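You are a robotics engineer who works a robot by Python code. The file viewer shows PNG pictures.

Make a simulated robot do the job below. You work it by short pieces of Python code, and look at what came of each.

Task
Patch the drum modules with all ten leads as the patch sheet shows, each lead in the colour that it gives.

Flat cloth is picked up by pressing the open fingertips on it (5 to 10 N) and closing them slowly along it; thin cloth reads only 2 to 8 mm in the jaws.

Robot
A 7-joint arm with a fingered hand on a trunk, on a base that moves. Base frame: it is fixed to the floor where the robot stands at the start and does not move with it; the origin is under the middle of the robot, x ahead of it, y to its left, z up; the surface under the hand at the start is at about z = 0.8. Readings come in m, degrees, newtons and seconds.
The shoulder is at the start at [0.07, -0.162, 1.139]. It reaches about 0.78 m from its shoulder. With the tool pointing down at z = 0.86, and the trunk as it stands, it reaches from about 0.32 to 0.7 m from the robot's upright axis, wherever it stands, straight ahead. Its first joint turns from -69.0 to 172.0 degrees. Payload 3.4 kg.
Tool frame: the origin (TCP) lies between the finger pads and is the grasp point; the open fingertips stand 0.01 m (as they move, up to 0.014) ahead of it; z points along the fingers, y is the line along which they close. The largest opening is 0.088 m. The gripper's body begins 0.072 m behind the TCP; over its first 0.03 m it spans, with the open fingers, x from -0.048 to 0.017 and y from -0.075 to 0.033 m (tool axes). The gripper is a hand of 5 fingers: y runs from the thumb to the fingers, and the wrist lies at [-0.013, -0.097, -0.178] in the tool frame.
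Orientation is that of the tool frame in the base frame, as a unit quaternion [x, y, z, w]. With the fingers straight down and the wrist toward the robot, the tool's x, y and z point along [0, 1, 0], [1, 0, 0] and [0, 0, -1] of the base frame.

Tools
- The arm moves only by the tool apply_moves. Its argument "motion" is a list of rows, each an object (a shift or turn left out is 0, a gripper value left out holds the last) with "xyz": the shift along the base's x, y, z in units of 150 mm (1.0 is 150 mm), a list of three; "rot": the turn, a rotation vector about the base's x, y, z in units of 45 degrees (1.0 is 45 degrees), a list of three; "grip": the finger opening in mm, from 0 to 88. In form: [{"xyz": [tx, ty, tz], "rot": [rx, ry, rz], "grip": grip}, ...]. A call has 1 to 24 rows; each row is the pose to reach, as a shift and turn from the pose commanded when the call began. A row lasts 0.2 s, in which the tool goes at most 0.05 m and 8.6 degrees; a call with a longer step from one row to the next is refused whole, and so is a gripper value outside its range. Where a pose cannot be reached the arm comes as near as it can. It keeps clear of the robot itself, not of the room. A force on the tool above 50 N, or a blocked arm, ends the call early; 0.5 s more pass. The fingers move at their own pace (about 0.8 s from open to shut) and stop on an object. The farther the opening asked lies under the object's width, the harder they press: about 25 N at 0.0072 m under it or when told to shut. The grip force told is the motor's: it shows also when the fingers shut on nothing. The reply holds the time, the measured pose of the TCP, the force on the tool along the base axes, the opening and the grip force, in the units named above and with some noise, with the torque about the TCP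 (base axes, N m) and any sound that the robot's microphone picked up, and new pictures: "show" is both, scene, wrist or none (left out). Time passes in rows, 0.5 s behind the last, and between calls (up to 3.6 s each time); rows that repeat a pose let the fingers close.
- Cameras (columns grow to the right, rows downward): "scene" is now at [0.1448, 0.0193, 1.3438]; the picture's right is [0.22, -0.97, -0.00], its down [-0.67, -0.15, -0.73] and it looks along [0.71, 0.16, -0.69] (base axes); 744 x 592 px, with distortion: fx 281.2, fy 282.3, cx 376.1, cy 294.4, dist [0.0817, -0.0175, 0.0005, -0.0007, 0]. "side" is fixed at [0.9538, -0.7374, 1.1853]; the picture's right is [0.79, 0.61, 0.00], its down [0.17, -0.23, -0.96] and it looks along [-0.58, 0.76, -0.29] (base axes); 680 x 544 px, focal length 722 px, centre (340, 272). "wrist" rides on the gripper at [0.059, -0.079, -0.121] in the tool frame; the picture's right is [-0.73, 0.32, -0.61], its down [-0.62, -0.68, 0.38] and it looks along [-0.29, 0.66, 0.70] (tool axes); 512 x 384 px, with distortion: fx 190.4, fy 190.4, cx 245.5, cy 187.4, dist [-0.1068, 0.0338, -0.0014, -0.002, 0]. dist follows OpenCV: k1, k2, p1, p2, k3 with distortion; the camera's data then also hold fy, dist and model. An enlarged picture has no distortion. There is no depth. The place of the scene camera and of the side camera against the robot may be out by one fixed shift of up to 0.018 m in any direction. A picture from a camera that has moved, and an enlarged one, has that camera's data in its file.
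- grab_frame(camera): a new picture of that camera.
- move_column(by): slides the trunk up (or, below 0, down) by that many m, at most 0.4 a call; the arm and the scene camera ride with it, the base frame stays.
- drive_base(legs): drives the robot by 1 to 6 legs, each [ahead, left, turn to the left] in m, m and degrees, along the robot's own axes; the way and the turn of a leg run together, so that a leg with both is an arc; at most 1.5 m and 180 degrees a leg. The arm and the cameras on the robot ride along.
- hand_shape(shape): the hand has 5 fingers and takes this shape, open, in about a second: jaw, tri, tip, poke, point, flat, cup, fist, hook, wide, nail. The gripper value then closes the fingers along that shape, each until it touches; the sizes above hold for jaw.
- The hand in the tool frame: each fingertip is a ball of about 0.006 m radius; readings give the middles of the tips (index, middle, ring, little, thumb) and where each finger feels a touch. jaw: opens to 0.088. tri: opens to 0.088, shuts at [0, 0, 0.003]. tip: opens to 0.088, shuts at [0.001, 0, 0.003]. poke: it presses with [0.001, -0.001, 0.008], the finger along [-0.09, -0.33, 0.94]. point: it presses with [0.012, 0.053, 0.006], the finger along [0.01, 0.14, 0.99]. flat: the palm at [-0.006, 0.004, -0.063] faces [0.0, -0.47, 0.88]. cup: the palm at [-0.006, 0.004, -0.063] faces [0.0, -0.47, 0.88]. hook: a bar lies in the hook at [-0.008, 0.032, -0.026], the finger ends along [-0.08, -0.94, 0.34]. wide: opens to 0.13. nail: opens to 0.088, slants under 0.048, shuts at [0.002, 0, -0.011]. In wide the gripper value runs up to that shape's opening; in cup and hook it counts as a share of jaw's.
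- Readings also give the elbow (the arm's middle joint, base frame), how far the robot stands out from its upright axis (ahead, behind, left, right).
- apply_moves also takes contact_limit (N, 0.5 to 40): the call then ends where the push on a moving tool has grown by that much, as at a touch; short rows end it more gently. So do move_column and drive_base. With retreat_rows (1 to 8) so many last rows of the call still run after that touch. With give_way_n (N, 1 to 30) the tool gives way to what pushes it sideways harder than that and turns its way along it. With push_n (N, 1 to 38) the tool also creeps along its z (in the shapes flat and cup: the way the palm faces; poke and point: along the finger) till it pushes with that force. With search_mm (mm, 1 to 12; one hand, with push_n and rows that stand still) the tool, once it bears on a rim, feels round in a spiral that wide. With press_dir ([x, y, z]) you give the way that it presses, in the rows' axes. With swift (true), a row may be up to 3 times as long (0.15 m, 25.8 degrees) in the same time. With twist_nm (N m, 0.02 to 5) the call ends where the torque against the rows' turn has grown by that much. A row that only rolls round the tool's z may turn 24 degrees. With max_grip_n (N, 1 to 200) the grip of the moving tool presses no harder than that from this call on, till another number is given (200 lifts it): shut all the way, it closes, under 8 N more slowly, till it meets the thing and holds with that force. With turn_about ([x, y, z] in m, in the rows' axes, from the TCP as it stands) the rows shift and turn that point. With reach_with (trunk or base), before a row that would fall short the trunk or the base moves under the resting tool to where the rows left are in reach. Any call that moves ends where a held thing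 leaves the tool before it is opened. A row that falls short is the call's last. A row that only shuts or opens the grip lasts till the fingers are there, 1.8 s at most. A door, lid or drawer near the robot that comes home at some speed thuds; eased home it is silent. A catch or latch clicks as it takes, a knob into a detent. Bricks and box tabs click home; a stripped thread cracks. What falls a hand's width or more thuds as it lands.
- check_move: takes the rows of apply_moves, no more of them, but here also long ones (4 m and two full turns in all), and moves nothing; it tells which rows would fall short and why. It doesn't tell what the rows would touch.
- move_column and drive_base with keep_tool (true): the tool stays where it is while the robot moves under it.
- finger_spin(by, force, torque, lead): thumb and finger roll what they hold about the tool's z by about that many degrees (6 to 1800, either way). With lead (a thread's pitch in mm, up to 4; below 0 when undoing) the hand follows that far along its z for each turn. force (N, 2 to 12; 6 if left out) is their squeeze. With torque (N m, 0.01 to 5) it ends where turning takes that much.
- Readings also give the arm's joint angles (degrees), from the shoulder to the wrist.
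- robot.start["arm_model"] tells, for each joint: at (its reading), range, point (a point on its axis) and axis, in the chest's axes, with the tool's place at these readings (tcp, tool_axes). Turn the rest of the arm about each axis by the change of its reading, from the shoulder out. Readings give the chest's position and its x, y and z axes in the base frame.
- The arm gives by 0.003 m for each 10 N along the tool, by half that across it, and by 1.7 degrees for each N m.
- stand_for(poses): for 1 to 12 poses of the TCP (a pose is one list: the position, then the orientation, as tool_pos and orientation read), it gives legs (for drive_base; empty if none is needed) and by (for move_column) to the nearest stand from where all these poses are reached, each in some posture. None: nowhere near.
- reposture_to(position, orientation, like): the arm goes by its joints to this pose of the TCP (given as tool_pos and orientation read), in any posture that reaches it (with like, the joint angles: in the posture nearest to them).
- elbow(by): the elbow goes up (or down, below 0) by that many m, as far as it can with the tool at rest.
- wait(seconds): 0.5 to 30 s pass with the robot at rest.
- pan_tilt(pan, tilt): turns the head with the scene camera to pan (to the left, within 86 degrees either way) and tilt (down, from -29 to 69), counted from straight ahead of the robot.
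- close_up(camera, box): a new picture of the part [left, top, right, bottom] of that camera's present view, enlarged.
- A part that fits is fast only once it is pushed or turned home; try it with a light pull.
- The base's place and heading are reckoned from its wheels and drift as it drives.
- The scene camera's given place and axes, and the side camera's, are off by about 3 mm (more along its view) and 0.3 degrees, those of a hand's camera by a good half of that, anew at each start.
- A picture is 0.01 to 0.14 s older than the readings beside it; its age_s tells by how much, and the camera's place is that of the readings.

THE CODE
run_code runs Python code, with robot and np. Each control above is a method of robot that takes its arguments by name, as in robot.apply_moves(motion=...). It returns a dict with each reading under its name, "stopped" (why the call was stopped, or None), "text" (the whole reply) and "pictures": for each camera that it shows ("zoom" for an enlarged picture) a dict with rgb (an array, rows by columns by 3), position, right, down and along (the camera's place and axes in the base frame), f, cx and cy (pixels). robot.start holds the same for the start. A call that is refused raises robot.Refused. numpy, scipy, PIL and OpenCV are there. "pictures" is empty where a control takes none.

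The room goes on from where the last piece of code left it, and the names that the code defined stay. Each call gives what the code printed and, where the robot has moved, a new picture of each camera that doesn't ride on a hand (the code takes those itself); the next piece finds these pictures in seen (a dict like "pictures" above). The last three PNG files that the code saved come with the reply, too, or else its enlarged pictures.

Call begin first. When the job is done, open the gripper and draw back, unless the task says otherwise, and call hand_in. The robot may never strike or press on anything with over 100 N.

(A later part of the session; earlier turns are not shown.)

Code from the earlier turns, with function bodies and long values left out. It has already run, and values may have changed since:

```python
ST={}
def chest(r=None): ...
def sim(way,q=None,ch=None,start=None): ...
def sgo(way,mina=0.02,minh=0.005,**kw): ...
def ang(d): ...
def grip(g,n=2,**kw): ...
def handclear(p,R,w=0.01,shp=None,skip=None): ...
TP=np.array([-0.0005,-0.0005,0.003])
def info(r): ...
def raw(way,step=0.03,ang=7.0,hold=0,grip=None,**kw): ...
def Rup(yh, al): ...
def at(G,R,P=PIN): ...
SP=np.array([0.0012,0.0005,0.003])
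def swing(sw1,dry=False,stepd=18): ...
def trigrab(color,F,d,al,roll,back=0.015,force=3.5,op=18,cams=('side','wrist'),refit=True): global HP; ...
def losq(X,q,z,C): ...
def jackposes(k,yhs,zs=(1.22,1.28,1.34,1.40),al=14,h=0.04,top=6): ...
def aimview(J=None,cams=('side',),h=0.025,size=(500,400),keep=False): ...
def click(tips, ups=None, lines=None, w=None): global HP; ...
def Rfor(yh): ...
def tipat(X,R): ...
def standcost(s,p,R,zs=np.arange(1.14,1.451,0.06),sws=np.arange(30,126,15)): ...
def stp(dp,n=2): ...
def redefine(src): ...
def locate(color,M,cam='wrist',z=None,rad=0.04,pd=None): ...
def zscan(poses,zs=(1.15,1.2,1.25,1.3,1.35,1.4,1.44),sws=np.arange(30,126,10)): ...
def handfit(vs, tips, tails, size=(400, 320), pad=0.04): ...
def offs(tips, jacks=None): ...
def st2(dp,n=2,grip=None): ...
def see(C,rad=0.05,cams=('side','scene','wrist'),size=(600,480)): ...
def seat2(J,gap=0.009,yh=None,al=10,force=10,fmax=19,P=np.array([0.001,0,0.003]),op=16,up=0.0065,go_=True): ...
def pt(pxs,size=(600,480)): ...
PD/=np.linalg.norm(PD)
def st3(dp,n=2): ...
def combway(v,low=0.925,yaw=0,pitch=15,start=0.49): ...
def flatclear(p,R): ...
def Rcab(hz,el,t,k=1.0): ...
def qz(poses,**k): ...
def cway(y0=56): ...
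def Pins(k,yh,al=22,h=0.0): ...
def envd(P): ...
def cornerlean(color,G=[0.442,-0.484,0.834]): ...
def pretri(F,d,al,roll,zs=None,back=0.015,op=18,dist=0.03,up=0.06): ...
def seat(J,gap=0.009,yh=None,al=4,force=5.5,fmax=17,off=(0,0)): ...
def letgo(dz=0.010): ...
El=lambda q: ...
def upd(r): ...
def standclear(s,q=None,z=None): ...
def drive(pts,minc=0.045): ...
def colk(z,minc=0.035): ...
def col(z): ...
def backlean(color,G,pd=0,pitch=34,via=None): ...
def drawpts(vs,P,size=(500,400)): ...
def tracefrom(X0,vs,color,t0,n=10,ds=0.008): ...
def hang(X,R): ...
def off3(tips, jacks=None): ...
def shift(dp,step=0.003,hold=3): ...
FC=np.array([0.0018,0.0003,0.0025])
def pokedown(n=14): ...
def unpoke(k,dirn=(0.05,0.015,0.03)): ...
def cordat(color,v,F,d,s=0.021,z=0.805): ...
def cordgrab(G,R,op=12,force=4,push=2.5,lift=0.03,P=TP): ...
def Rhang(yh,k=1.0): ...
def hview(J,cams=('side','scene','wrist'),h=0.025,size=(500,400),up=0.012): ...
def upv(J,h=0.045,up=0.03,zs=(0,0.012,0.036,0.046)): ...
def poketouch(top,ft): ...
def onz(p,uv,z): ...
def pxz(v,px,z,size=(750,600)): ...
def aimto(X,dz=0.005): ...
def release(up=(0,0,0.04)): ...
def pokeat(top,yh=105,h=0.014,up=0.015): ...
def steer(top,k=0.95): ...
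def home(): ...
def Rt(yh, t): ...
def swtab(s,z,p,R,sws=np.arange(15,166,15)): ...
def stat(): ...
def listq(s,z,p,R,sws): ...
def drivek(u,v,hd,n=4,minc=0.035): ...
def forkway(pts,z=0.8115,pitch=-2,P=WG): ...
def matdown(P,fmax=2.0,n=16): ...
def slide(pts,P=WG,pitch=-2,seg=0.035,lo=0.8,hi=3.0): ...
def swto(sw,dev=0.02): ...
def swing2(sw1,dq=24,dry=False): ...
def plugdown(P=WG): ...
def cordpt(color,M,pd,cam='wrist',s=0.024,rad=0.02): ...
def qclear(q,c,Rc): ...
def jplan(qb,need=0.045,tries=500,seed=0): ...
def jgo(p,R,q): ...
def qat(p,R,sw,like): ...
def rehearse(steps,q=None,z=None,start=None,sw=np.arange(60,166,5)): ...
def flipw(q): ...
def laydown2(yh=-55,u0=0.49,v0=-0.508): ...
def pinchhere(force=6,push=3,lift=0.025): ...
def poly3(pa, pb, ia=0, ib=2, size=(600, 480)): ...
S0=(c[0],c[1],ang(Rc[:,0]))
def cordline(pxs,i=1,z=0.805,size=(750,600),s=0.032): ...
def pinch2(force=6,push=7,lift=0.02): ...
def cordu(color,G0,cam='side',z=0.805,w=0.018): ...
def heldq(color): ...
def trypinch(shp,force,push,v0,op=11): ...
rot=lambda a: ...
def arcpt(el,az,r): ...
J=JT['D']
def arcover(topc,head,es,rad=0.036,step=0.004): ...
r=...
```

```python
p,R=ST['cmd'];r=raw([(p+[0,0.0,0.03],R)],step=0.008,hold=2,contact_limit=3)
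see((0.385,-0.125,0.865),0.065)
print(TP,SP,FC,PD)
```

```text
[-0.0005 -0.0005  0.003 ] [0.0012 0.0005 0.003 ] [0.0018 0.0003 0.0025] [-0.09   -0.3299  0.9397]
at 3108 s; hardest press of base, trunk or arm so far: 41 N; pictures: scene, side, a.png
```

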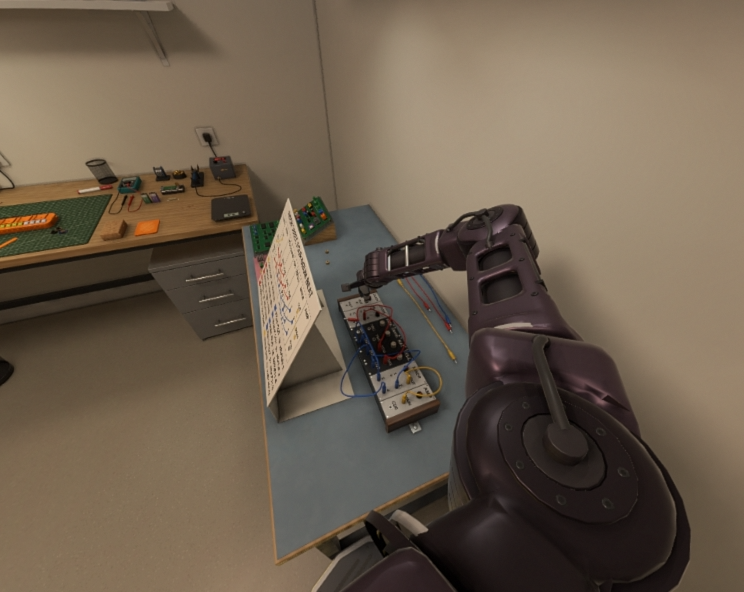

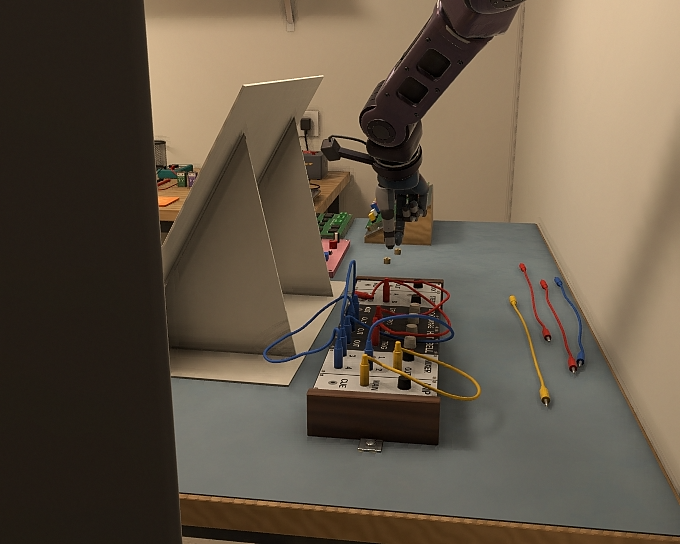

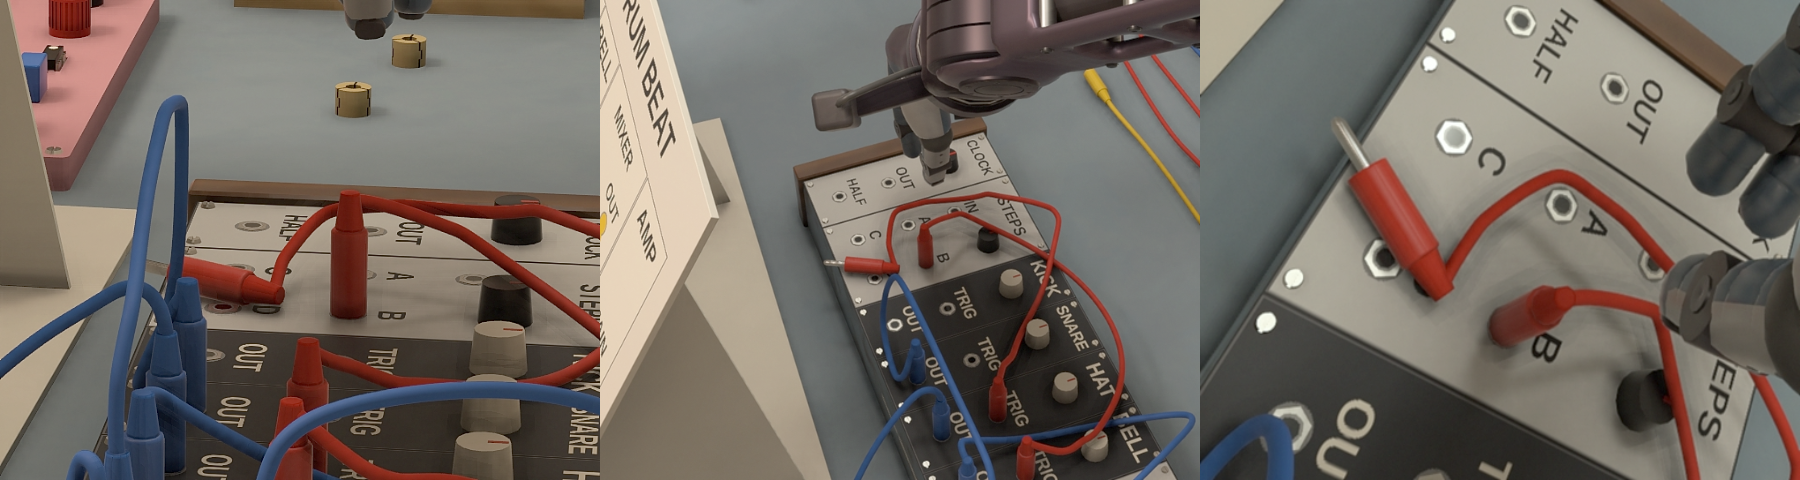

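```python
PL=poly3([(1449,275),(1467,240),(1492,212),(1530,187),(1560,176),(1595,190),(1625,216),(1665,260)],[(277,287),(280,258),(292,233),(312,214),(335,205),(380,203),(430,210),(490,212),(540,212),(590,220)],2,0)
print(np.r_[0,np.cumsum(np.linalg.norm(np.diff(PL,axis=0),axis=1))].round(3))
print(pt([(283,295),(898,270),(1444,295)]),pt([None,(825,263),(1337,119)]))
```

```text
[ 0.3793 -0.1373  0.8555] [0.6 0.6]
[ 0.379  -0.1276  0.8535] [0. 0.]
[ 0.3799 -0.1215  0.8607] [0. 0.]
[ 0.3843 -0.1137  0.8665] [0. 0.]
[ 0.3894 -0.1083  0.8689] [0. 0.]
[ 0.3987 -0.1072  0.8707] [0. 0.]
[ 0.4087 -0.1091  0.8715] [0. 0.]
[ 0.4234 -0.1135  0.8719] [0.1 0.1]
[0.    0.01  0.019 0.03  0.038 0.047 0.058 0.073]
(array([ 0.3804, -0.1407,  0.8545]), array([1.4, 1.2, 1. ])) (array([ 0.3385, -0.1204,  0.8575]), array([0.1, 0.1]))
at 3108 s; hardest press of base, trunk or arm so far: 41 N; pictures: none, as the robot has not moved
```

```python
for G_ in [(0.3797,-0.1225,0.860),(0.3812,-0.119,0.8625),(0.3843,-0.1137,0.8665)]:
    for yh in (140,155,170,185):
        Rt=Rup(yh,0);w=[at(np.array(G_)+[0,0,0.07],Rt,TP),at(G_,Rt,TP)]
        print(G_,yh,handclear(*w[1],w=0.008,shp='tri')[:2],sim(w))
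```

```text
(0.3797, -0.1225, 0.86) 140 [(-6.7, 'B', [0, -20, -18]), (6.0, 'case', [0, -10, 3])] {'q': array([ 53.,  41., -80.,  13., 142., -48., -84.]), 'arm': 0.106, 'hand': 0.051, 'marg': 11, 'err': 0.0046, 'jump': 31, 'sw': 102}
(0.3797, -0.1225, 0.86) 155 [(-7.3, 'B', [0, -20, -18]), (6.0, 'case', [0, -10, 3])] {'q': array([ 55.,  38., -78.,   6., 142., -61., -98.]), 'arm': 0.092, 'hand': 0.061, 'marg': 4, 'err': 0.028, 'jump': 27, 'sw': -80}
(0.3797, -0.1225, 0.86) 170 [(-3.1, 'B', [1, -21, -22]), (6.0, 'case', [0, -10, 3])] {'q': array([  55.,   45.,  -80.,   19.,  140.,  -65., -103.]), 'arm': 0.109, 'hand': 0.077, 'marg': 12, 'err': 0.0506, 'jump': 28, 'sw': 102}
(0.3797, -0.1225, 0.86) 185 [(2.0, 'B', [0, -19, -14]), (6.0, 'case', [0, -10, 3])] {'q': array([  61.,   43.,  -99.,   17.,  155.,  -73., -117.]), 'arm': 0.109, 'hand': 0.087, 'marg': 4, 'err': 0.0719, 'jump': 29, 'sw': 117}
(0.3812, -0.119, 0.8625) 140 [(-6.9, 'B', [0, -20, -18]), (8.5, 'case', [0, -10, 3])] {'q': array([ 54.,  39., -79.,  10., 142., -49., -85.]), 'arm': 0.099, 'hand': 0.054, 'marg': 8, 'err': 0.0075, 'jump': 32, 'sw': -78}
(0.3812, -0.119, 0.8625) 155 [(-4.2, 'B', [0, -20, -18]), (8.5, 'case', [0, -10, 3])] {'q': array([ 54.,  43., -79.,  16., 141., -57., -94.]), 'arm': 0.108, 'hand': 0.065, 'marg': 14, 'err': 0.0306, 'jump': 27, 'sw': 102}
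(0.3812, -0.119, 0.8625) 170 [(0.8, 'B', [0, -20, -18]), (8.5, 'case', [0, -10, 3])] {'q': array([  58.,   38.,  -81.,    4.,  142.,  -72., -109.]), 'arm': 0.086, 'hand': 0.081, 'marg': 2, 'err': 0.0523, 'jump': 29, 'sw': -78}
(0.3812, -0.119, 0.8625) 185 [(5.5, 'B', [0, -16, -8]), (8.5, 'case', [0, -10, 3])] {'q': array([  61.,   43., -100.,   15.,  156.,  -75., -117.]), 'arm': 0.109, 'hand': 0.087, 'marg': 4, 'err': 0.0742, 'jump': 30, 'sw': 118}
(0.3843, -0.1137, 0.8665) 140 [(-2.1, 'B', [0, -19, -14]), (12.5, 'case', [0, -10, 3])] {'q': array([ 55.,  37., -78.,   3., 142., -53., -88.]), 'arm': 0.084, 'hand': 0.059, 'marg': 1, 'err': 0.0095, 'jump': 32, 'sw': -80}
(0.3843, -0.1137, 0.8665) 155 [(2.1, 'B', [0, -19, -14]), (12.5, 'case', [0, -10, 3])] {'q': array([ 55.,  42., -78.,  13., 140., -59., -95.]), 'arm': 0.109, 'hand': 0.071, 'marg': 11, 'err': 0.0348, 'jump': 28, 'sw': 100}
(0.3843, -0.1137, 0.8665) 170 [(6.9, 'B', [0, -19, -14]), (12.5, 'case', [0, -10, 3])] {'q': array([  58.,   42.,  -82.,   12.,  142.,  -69., -106.]), 'arm': 0.107, 'hand': 0.087, 'marg': 8, 'err': 0.0571, 'jump': 29, 'sw': 102}
(0.3843, -0.1137, 0.8665) 185 [(10.5, 'B', [0, -13, -3]), (12.5, 'case', [0, -10, 3])] {'q': array([  58.,   41.,  -75.,   12.,  130.,  -75., -115.]), 'arm': 0.1, 'hand': 0.087, 'marg': 3, 'err': 0.0658, 'jump': 30, 'sw': 92}
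at 3108 s; hardest press of base, trunk or arm so far: 41 N; pictures: none, as the robot has not moved
```

```python
G_=np.array([0.4005,-0.1075,0.8705])
for yh in (55,62,70):
    Rt=Rup(yh,0);w=[at(G_+[0,0,0.05],Rt,TP),at(G_,Rt,TP)];print(yh,handclear(*w[1],w=0.009,shp='tri')[:2],sim(w))
Rt=Rup(62,0)
sgo([at(G_+[0,0,0.05],Rt,TP),at(G_+[0,0,0.012],Rt,TP)],step=0.01,hold=1,grip=10)
raw([at(G_,Rt,TP)],step=0.003,hold=3,contact_limit=3);info(ST['r'])
see(G_,0.04)
```

```text
55 [(5.3, 'B', [0, -20, -14]), (16.5, 'case', [0, -11, 3])] {'q': array([  68.,   46., -115.,   51.,   54.,  -43.,   99.]), 'arm': 0.058, 'hand': 0.062, 'marg': 29, 'err': 0.0, 'jump': 6, 'sw': 123}
62 [(3.3, 'B', [0, -20, -14]), (16.5, 'case', [0, -11, 3])] {'q': array([  69.,   48., -116.,   53.,   52.,  -38.,   95.]), 'arm': 0.068, 'hand': 0.062, 'marg': 29, 'err': 0.0, 'jump': 6, 'sw': 124}
70 [(1.2, 'B', [0, -20, -14]), (16.5, 'case', [0, -11, 3])] {'q': array([  69.,   50., -117.,   54.,   51.,  -32.,   90.]), 'arm': 0.08, 'hand': 0.062, 'marg': 29, 'err': 0.0, 'jump': 6, 'sw': 126}
t=3110 tcp [ 0.3992 -0.1081  0.8873] F [ 0.8  1.  -0.1] w 0.0090 g 0.1 elb [ 0.442 -0.392  1.231] q [71, 50, -116, 57, 52, -41, 95] 
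w 0.0090 g 0.1 F [-0.1 -0.4 -0.6] tips [[7.4, 10.9, 2.8], [-7.1, 10.7, 3.8], [-0.1, -11.8, 3.1]] touch [None, None, None]
at 3112 s; hardest press of base, trunk or arm so far: 41 N; pictures: scene, side, a.png
```

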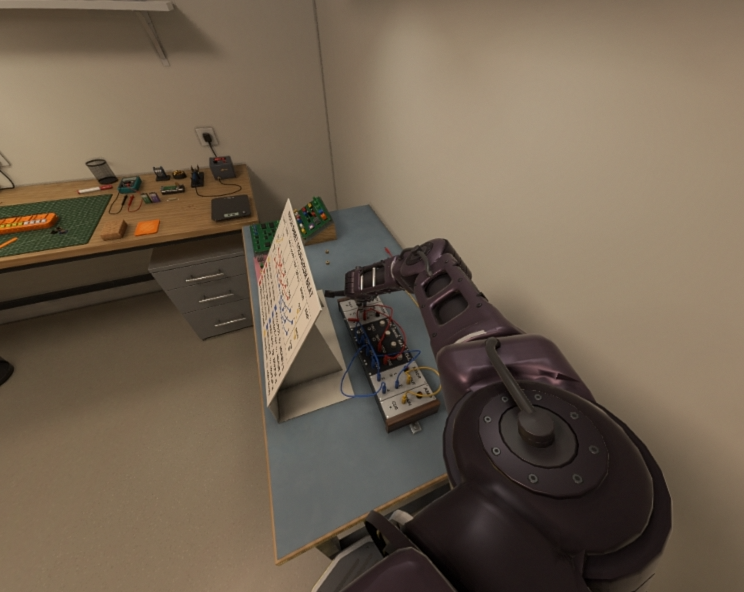

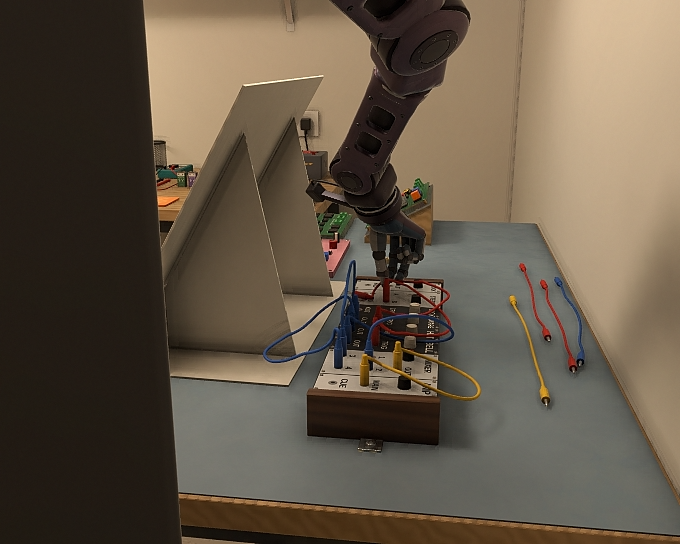

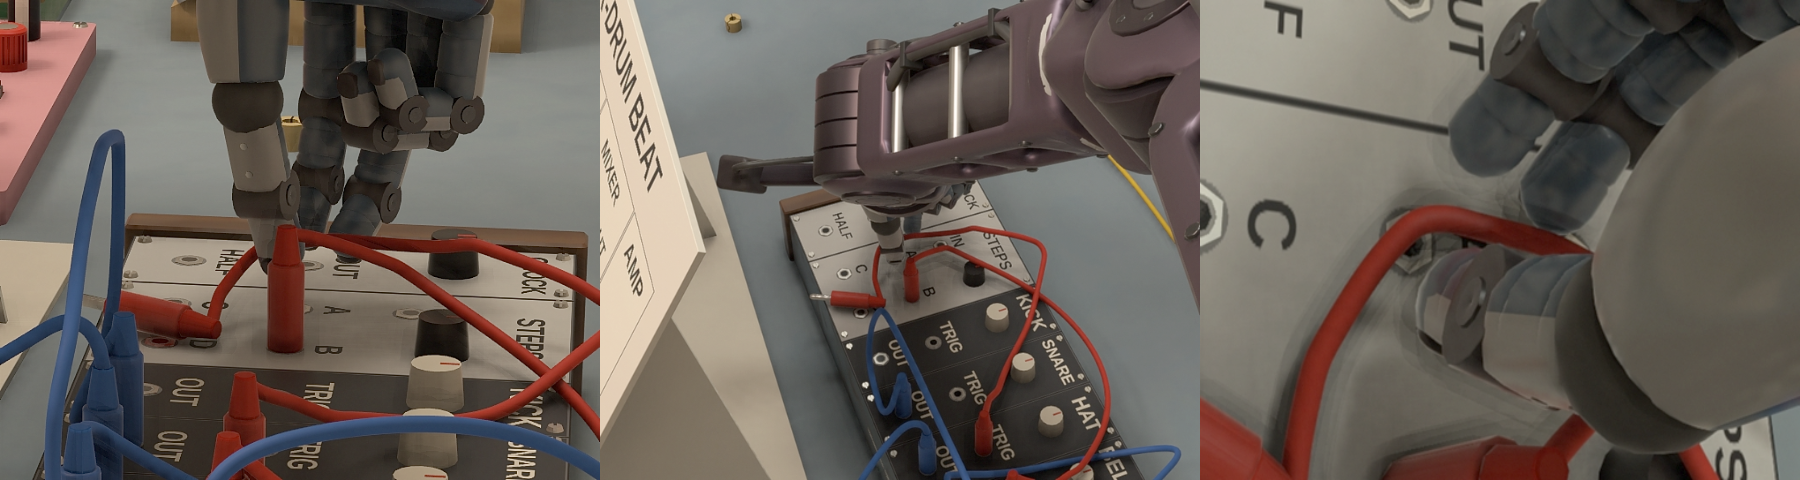

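```python
r=grip(0,6,max_grip_n=5);info(r)
w=[at([0.400,-0.100,0.892],Rup(62,0),TP),at([0.405,-0.085,0.897],Rup(75,0),TP)];print(sim(w))
r=raw(w,step=0.005,hold=2,contact_limit=3);info(r);see((0.39,-0.10,0.87),0.07)
```

```text
w 0.0001 g 5.2 F [-0.4  0.  -0.4] tips [[7.3, 2.6, 3.9], [-4.6, 4.2, 4.9], [-0.3, -6.7, 4.1]] touch [None, None, None]  
{'q': array([  71.,   50., -116.,   50.,   62.,  -29.,   73.]), 'arm': 0.082, 'hand': 0.083, 'marg': 31, 'err': 0.0, 'jump': 11, 'sw': 124}
w 0.0001 g 5.3 F [ 0.3 -0.9  0.3] tips [[6.5, 3.7, 3.3], [-4.6, 4.2, 4.9], [-0.5, -5.4, 3.6]] touch [None, None, None]
at 3116 s; hardest press of base, trunk or arm so far: 41 N; pictures: scene, side, a.png
```

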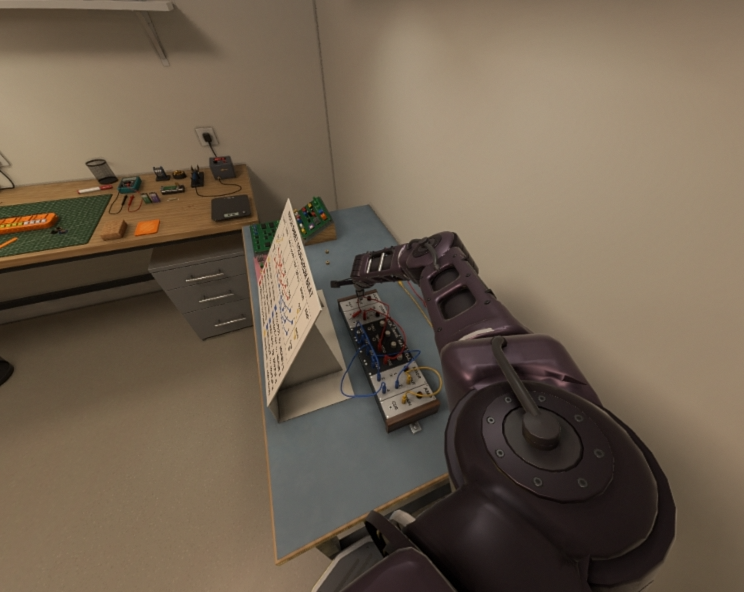

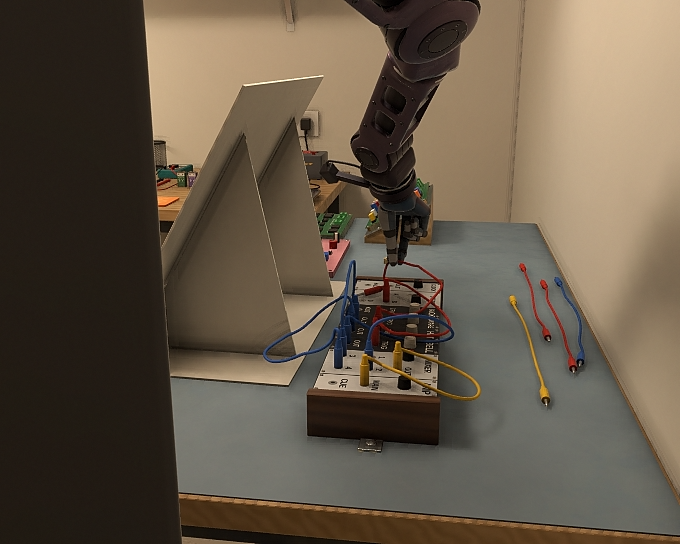

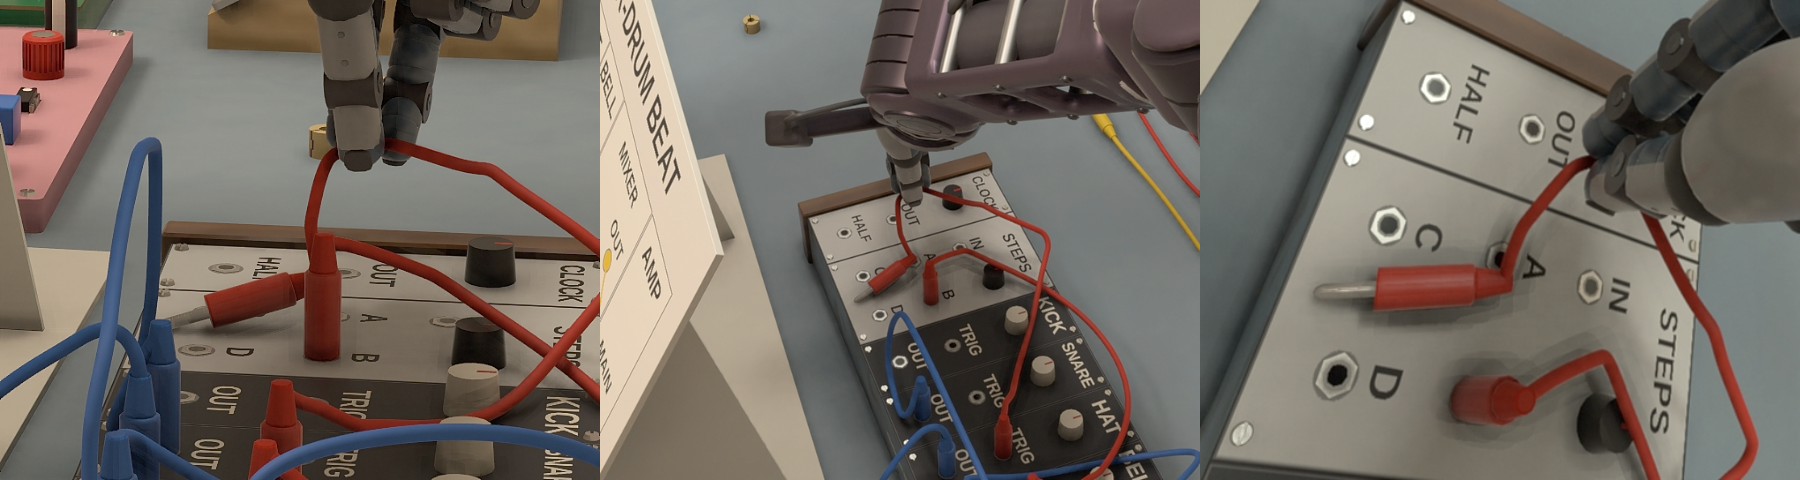

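```python
w=[at([0.400,-0.055,0.900],Rup(80,0),TP),at([0.412,-0.055,0.897],Rup(85,0),TP),at([0.426,-0.068,0.877],Rup(88,0),TP)];print(sim(w),[handclear(*x,shp='tri')[0] for x in w])
r=raw(w,step=0.005,hold=2,contact_limit=3);info(r)
see((0.39,-0.09,0.87),0.07);import shutil;shutil.copy('a.png','b.png')
release((0,0,0.045));see((0.39,-0.09,0.865),0.06)
```

```text
{'q': array([ 58.,  42., -92.,  20., 104., -23.,   3.]), 'arm': 0.098, 'hand': 0.068, 'marg': 18, 'err': 0.0, 'jump': 23, 'sw': 111} [(40.8, 'cheek', [7, 11, 3]), (35.2, 'knob', [-8, 11, 3]), (9.3, 'knob', [-8, 11, 3])]
w 0.0001 g 5.1 F [-0.6  0.4  0.1] tips [[5.5, -2.4, 2.0], [-6.0, 4.0, 5.4], [-0.7, -4.8, 4.6]] touch [None, None, None]  
w 0.0110 g 0.1 F [-0.1 -0.9  0.2] tips [[6.9, 9.8, 3.3], [-6.7, 11.0, 2.6], [-0.7, -11.0, 2.2]] touch [None, None, None]
at 3125 s; hardest press of base, trunk or arm so far: 41 N; pictures: scene, side, b.png, a.png
```

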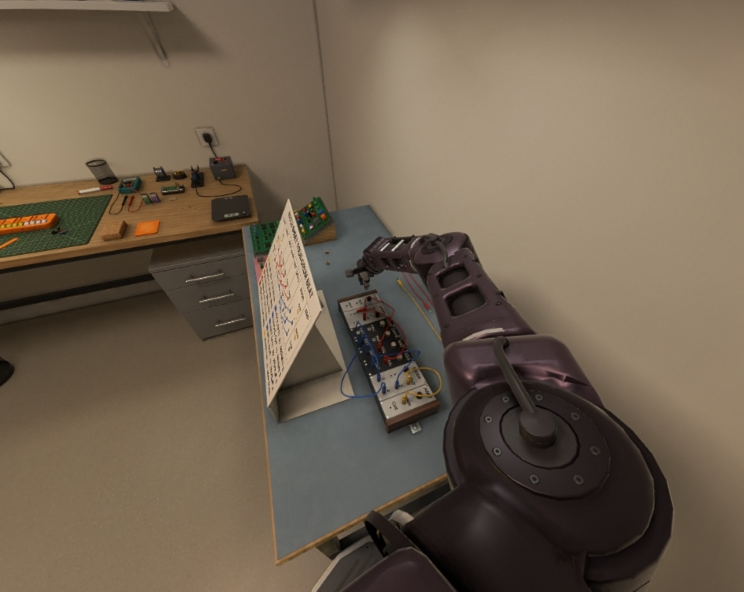

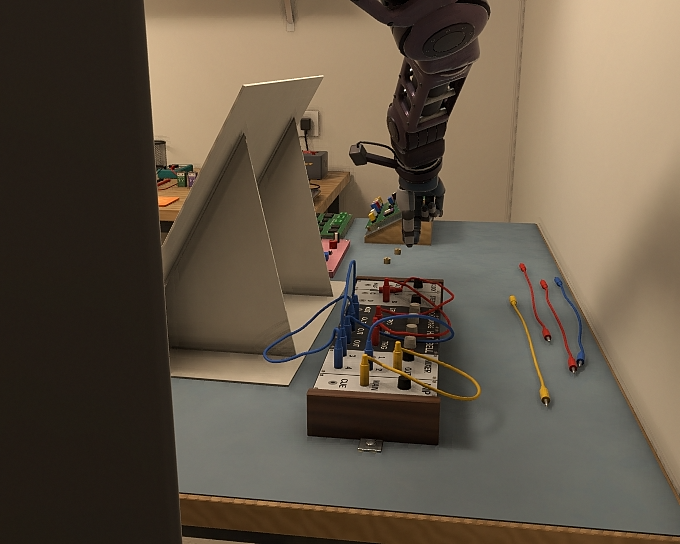

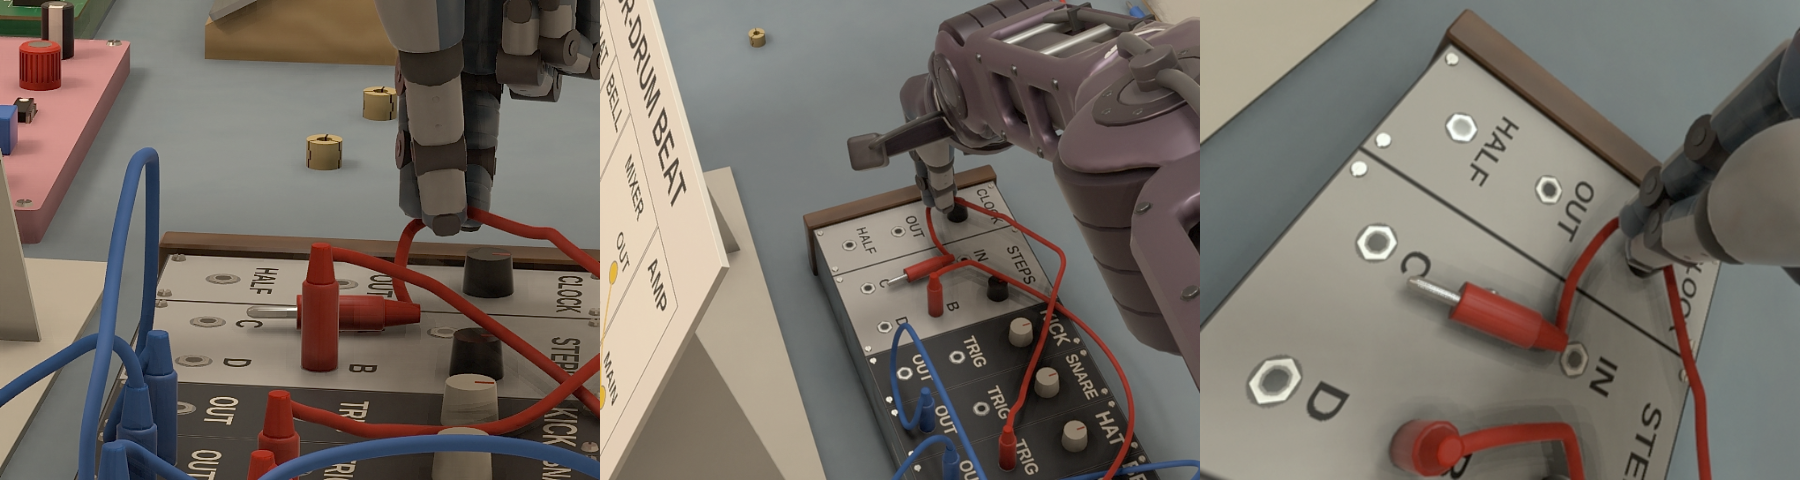

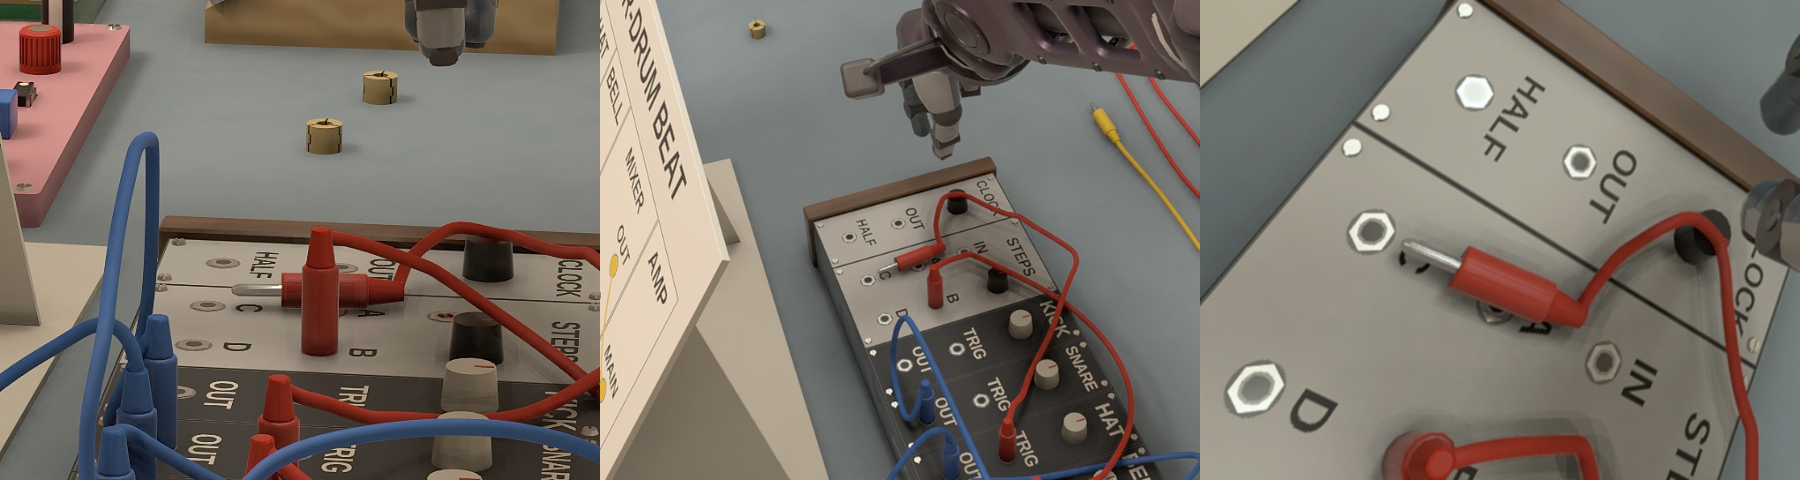

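```python
PL=poly3([(1580,303),(1592,278),(1612,256),(1640,236),(1670,220),(1700,218),(1722,235),(1728,280)],[(400,285),(404,270),(412,255),(425,240),(445,230),(465,226),(500,233),(550,244),(590,255)],2,0)
print(np.r_[0,np.cumsum(np.linalg.norm(np.diff(PL,axis=0),axis=1))].round(3))
print(pt([(403,292),(941,249),(1580,314)]),pt([(233,290),(879,272),(1403,245)]))
stat()
```

```text
[ 0.4168 -0.0939  0.8542] [1.2 1.2]
[ 0.4168 -0.0869  0.8521] [0.8 0.8]
[ 0.4179 -0.0801  0.8532] [0. 0.]
[ 0.421  -0.0735  0.8584] [0. 0.]
[ 0.4261 -0.0665  0.8612] [0. 0.]
[ 0.4337 -0.0618  0.8627] [0. 0.]
[ 0.4427 -0.0618  0.8614] [0. 0.]
[ 0.4489 -0.0724  0.8636] [0.1 0.1]
[0.    0.007 0.014 0.023 0.032 0.041 0.051 0.063]
(array([ 0.4179, -0.0962,  0.8525]), array([1.4, 1.2, 0.5])) (array([ 0.3721, -0.1024,  0.8537]), array([0. , 0.8, 0.8]))
z 1.312 sw 118 clear [0.128 0.115] [70, 53, -106, 43, 86, -25, 31] [ 0.425 -0.069  0.927]
at 3125 s; hardest press of base, trunk or arm so far: 41 N; pictures: none, as the robot has not moved
```

```python
G_=np.array([0.4185,-0.079,0.858]);c,Rc=chest();Sx=(c[0],c[1],ang(Rc[:,0]));print(Sx,S0)
for yh in (-10,10,25,115,130,145):
    p_,R_=at(G_,Rup(yh,0),TP);print(yh,handclear(p_,R_,0.008,'tri'))
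    for z in (1.22,1.26,1.31): print('   ',z,swtab(Sx,z,p_,R_))
```

```text
(np.float64(0.20867472250745628), np.float64(-0.7940259469603624), np.float64(114.68114340088432)) (np.float64(0.2101464964805429), np.float64(-0.79629752260043), np.float64(114.68124533935104))
-10 [(3.8, 'knob', [7, 14, -4]), (4.0, 'case', [0, -10, 3]), (21.2, 'B', [-34, 0, -36])]
    1.22   --     --     --     --     --     --     --     --     --     --     --  
    1.26   --     --     --     --     --     --     --     --     --     --     --  
    1.31   --     --     --     --     --     --     --     --     --     --     --  
10 [(2.5, 'knob', [7, 15, -6]), (4.0, 'case', [0, -10, 3]), (23.9, 'cheek', [7, 10, 3])]
    1.22   --     --     --     --     --     --     --     --     --     --     --  
    1.26   --     --     --     --     --     --     --     --     --     --     --  
    1.31   --     --     --     --     --     --     --     --     --     --     --  
25 [(3.8, 'knob', [7, 15, -6]), (4.0, 'case', [0, -10, 3]), (21.9, 'cheek', [7, 11, 1])]
    1.22  57/ 5  62/ 4  66/ 4  70/ 5  73/ 7  75/10  74/13  67/17  58/15   --     --  
    1.26   --     --     --     --     --     --     --     --     --     --     --  
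    1.31   --     --     --     --     --     --     --     --     --     --     --  
115 [(4.0, 'case', [0, -10, 3]), (10.9, 'knob', [-8, 10, 3]), (16.3, 'cheek', [-8, 19, -6])]
    1.22 147/18 148/22 150/26 151/28 154/28 156/28 158/28 160/27 150/16   --     --  
    1.26 118/13 125/13 131/13 134/13 136/13 137/13 135/13 131/13 126/13 119/ 8   --  
    1.31   --     --     --     --     --     --     --     --     --     --     --  
130 [(4.0, 'case', [0, -10, 3]), (14.2, 'knob', [-8, 10, 3]), (17.2, 'cheek', [-8, 19, -6])]
    1.22   --     --     --     --     --     --     --     --     --     --     --  
    1.26   --     --     --     --     --     --     --     --     --     --     --  
    1.31   --     --     --     --     --     --     --     --     --     --     --  
145 [(4.0, 'case', [0, -10, 3]), (15.9, 'knob', [0, -12, 0]), (19.2, 'cheek', [-8, 19, -6])]
    1.22   --     --     --     --     --     --     --     --     --     --     --  
    1.26   --     --     --     --     --     --     --     --     --     --     --  
    1.31   --     --     --     --     --     --     --     --     --     --     --
at 3125 s; hardest press of base, trunk or arm so far: 41 N; pictures: none, as the robot has not moved
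```

```python
G_=np.array([0.4182,-0.080,0.859])
for yh in (130,145,160):
  for al in (-12,-22):
    Rt=Rup(yh,al);p_,R_=at(G_,Rt,TP);print(yh,al,handclear(p_,R_,0.008,'tri'))
    for z in (1.24,1.28,1.31): print('   ',z,swtab(Sx,z,p_,R_))
    print('   ',sim([at(G_+[0,0,0.06],Rt,TP),(p_,R_)]))
```

```text
130 -12 [(4.1, 'case', [7, 10, 3]), (14.8, 'knob', [-8, 10, 3]), (20.4, 'cheek', [-8, 19, -6])]
    1.24 147/20 149/25 150/29 152/31 154/31 156/31 159/31 161/28 153/18   --     --  
    1.28 118/16 127/16 133/16 138/16 140/16 141/16 139/16 135/16 129/16 121/ 9   --  
    1.31   --     --     --     --     --     --     --     --     --     --     --  
    {'q': array([ 50.,  42., -67.,  18., 122., -32., -74.]), 'arm': 0.117, 'hand': 0.046, 'marg': 16, 'err': 0.0158, 'jump': 14, 'sw': 92}
130 -22 [(2.9, 'case', [7, 10, 3]), (15.2, 'knob', [-8, 10, 3]), (19.6, 'B', [3, -26, -41])]
    1.24 122/24 132/28 141/33 143/39 146/44 150/44 153/44 156/36 157/14   --     --  
    1.28 138/32 144/33 145/33 147/33 150/33 152/33 154/33 154/33 145/21 133/ 3   --  
    1.31 120/22 128/22 134/22 139/22 141/22 141/22 139/22 135/22 129/22 121/ 9   --  
    {'q': array([ 52.,  47., -86.,  33., 113., -15., -54.]), 'arm': 0.128, 'hand': 0.049, 'marg': 31, 'err': 0.0, 'jump': 15, 'sw': 108}
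145 -12 [(4.1, 'case', [7, 10, 3]), (16.9, 'knob', [0, -10, 3]), (22.4, 'cheek', [-8, 14, -1])]
    1.24 125/12 131/12 136/12 140/12 141/12 141/12 139/12 136/12 131/12 124/ 7   --  
    1.28   --     --     --     --     --     --     --     --     --     --     --  
    1.31   --     --     --     --     --     --     --     --     --     --     --  
    {'q': array([ 51.,  40., -58.,  12., 123., -45., -95.]), 'arm': 0.109, 'hand': 0.054, 'marg': 10, 'err': 0.0365, 'jump': 15, 'sw': 82}
145 -22 [(2.9, 'case', [7, 10, 3]), (16.9, 'knob', [0, -10, 3]), (23.3, 'cheek', [-8, 10, 3])]
    1.24 139/20 141/25 142/31 145/35 147/35 150/35 152/35 155/35 157/17   --     --  
    1.28 133/22 144/22 147/22 149/22 150/22 152/22 154/22 153/22 144/22 134/ 8   --  
    1.31   --     --     --     --     --     --     --     --     --     --     --  
    {'q': array([  50.,   39.,  -57.,   11.,  124.,  -35., -104.]), 'arm': 0.104, 'hand': 0.048, 'marg': 9, 'err': 0.007, 'jump': 17, 'sw': -95}
160 -12 [(4.1, 'case', [7, 10, 3]), (14.3, 'knob', [0, -10, 3]), (24.2, 'cheek', [-8, 10, 3])]
    1.24   --     --     --     --     --     --     --     --     --     --     --  
    1.28   --     --     --     --     --     --     --     --     --     --     --  
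    1.31   --     --     --     --     --     --     --     --     --     --     --  
    {'q': array([  49.,   44.,  -55.,   19.,  121.,  -56., -104.]), 'arm': 0.129, 'hand': 0.069, 'marg': 17, 'err': 0.06, 'jump': 16, 'sw': 81}
160 -22 [(2.9, 'case', [7, 10, 3]), (14.3, 'knob', [0, -10, 3]), (24.8, 'cheek', [-8, 10, 3])]
    1.24 139/16 145/18 146/18 147/18 148/18 150/18 151/18 151/18 145/18 137/ 6   --  
    1.28   --     --     --     --     --     --     --     --     --     --     --  
    1.31   --     --     --     --     --     --     --     --     --     --     --  
    {'q': array([  51.,   38.,  -53.,    7.,  127.,  -50., -121.]), 'arm': 0.1, 'hand': 0.054, 'marg': 5, 'err': 0.0323, 'jump': 17, 'sw': -101}
at 3125 s; hardest press of base, trunk or arm so far: 41 N; pictures: none, as the robot has not moved
```

```python
colk(1.265);stat()
G_=np.array([0.4178,-0.082,0.860]);Rt=Rup(142,-20)
w=[at(G_+[0,0,0.065],Rt,TP),at(G_+[0,0,0.014],Rt,TP)];print(sim(w))
sgo(w,step=0.012,ang=5,hold=1,grip=10)
raw([at(G_,Rt,TP)],step=0.003,hold=3,contact_limit=2.5);info(ST['r']);stat()
see(G_,0.035)
```

```text
z 1.266 sw 116 clear [0.129 0.115] [79, 58, -110, 53, 80, -30, 37] [ 0.425 -0.068  0.927]
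{'q': array([ 59.,  57., -86.,  46., 121., -24., -68.]), 'arm': 0.132, 'hand': 0.064, 'marg': 37, 'err': 0.0, 'jump': 12, 'sw': 107}
t=3130 tcp [ 0.4175 -0.0829  0.8771] F [ 0.4  0.1 -0.6] w 0.0110 g 0.1 elb [ 0.482 -0.415  1.17 ] q [58, 58, -84, 48, 116, -24, -64] 
w 0.0110 g 0.0 F [ 0.2 -0.8  0.2] tips [[6.9, 9.8, 3.3], [-6.7, 11.0, 2.6], [-0.7, -11.0, 2.2]] touch [None, None, None]  
z 1.266 sw 104 clear [0.136 0.053] [55, 56, -81, 44, 119, -24, -69] [ 0.417 -0.084  0.863]
at 3132 s; hardest press of base, trunk or arm so far: 41 N; pictures: scene, side, a.png
```

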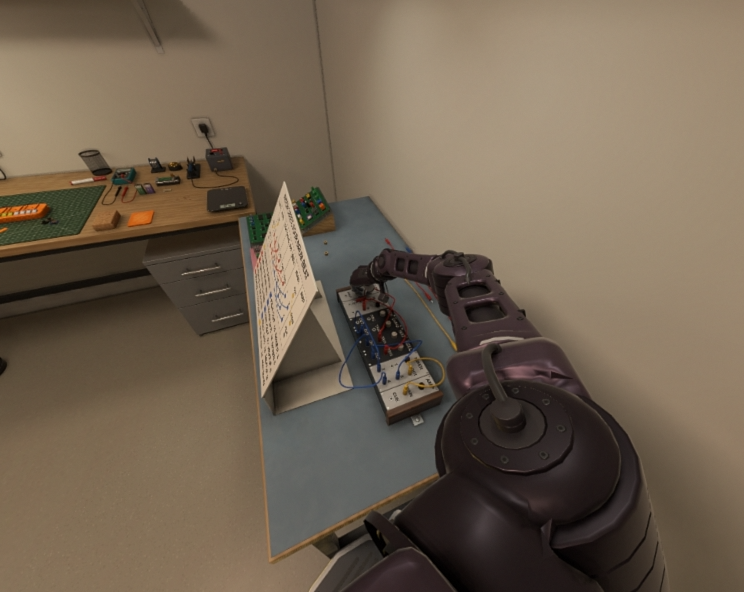

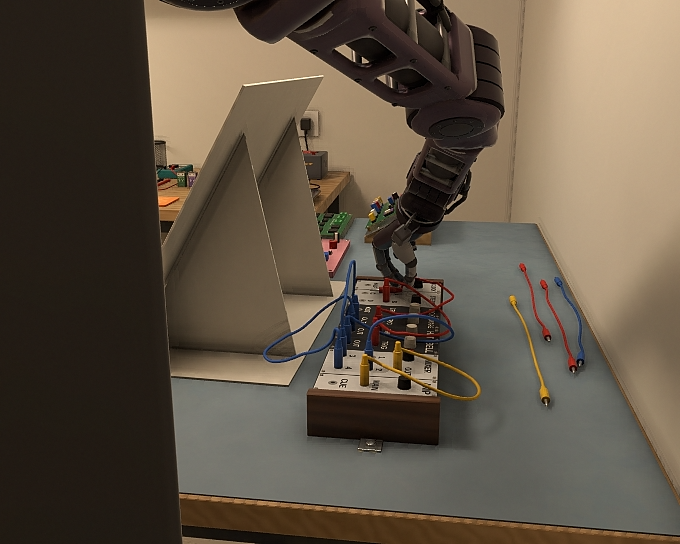

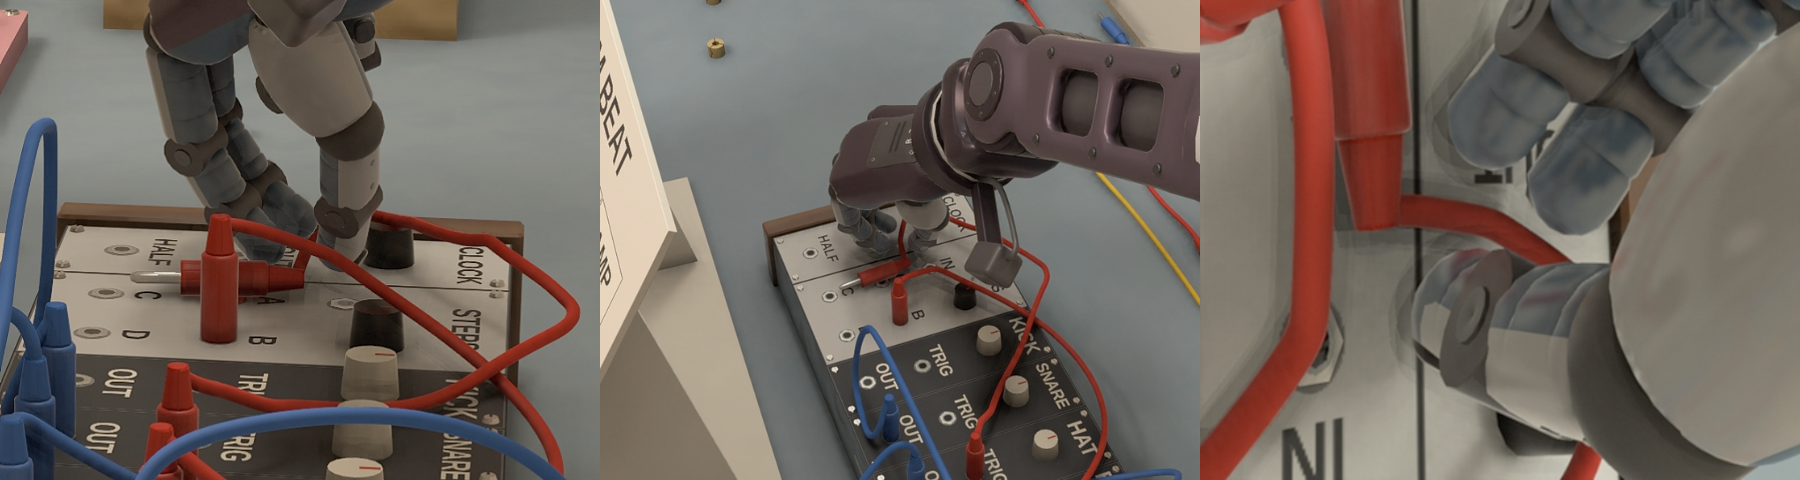

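```python
r=raw([at(G_-[0,0,0.0015],Rt,TP)],step=0.001,hold=1,contact_limit=2);info(r)
r=grip(0,6,max_grip_n=6);info(r)
p,R=ST['cmd'];r=raw([(p+[0,0,0.02],R)],step=0.005,hold=1);info(r)
see(G_+[0,0,0.01],0.035);shutil.copy('a.png','b.png');print(heldq('r'))
w=[at([0.405,-0.09,0.925],Rup(125,-10),TP),at([0.385,-0.105,0.925],Rup(112,0),TP)];print(sim(w));sgo(w,step=0.008,ang=4,hold=3);info(ST['r'])
see([0.385,-0.105,0.895],0.045)
```

```text
w 0.0118 g 0.1 F [-0.1 -0.4  1.2] tips [[7.6, 11.6, 2.7], [-6.7, 11.0, 2.6], [-0.7, -11.0, 2.2]] touch [[10.8, 11.0, 9.5], None, None]  stopped in row 3: the force on the tool changed by as much as was asked; the commanded pose now lies on the row's line, as far along as the tool got
w 0.0000 g 4.2 F [-0.3 -0.1  1.7] tips [[7.8, -3.8, 1.0], [-8.0, 2.3, 4.1], [-1.3, -7.6, 4.2]] touch [None, None, None]  
w 0.0000 g 5.8 F [ 1.  -0.9  0.5] tips [[6.9, -3.1, 2.0], [-8.0, 2.3, 4.1], [-1.1, -4.8, 3.7]] touch [None, None, None]  
483
{'q': array([  75.,   64., -102.,   65.,   92.,  -27.,    5.]), 'arm': 0.128, 'hand': 0.087, 'marg': 45, 'err': 0.0, 'jump': 15, 'sw': 110}
t=3140 tcp [ 0.384  -0.106   0.9272] F [ 0.   0.2 -1.2] w 0.0000 g 5.6 elb [ 0.503 -0.415  1.217] q [76, 65, -104, 66, 91, -27, 7] 
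w 0.0000 g 5.6 F [ 0.   0.2 -1.2] tips [[6.2, -4.0, 0.8], [-6.2, 2.0, 5.0], [-0.4, -4.9, 3.8]] touch [None, None, None]
at 3140 s; hardest press of base, trunk or arm so far: 41 N; pictures: scene, side, b.png, a.png
```

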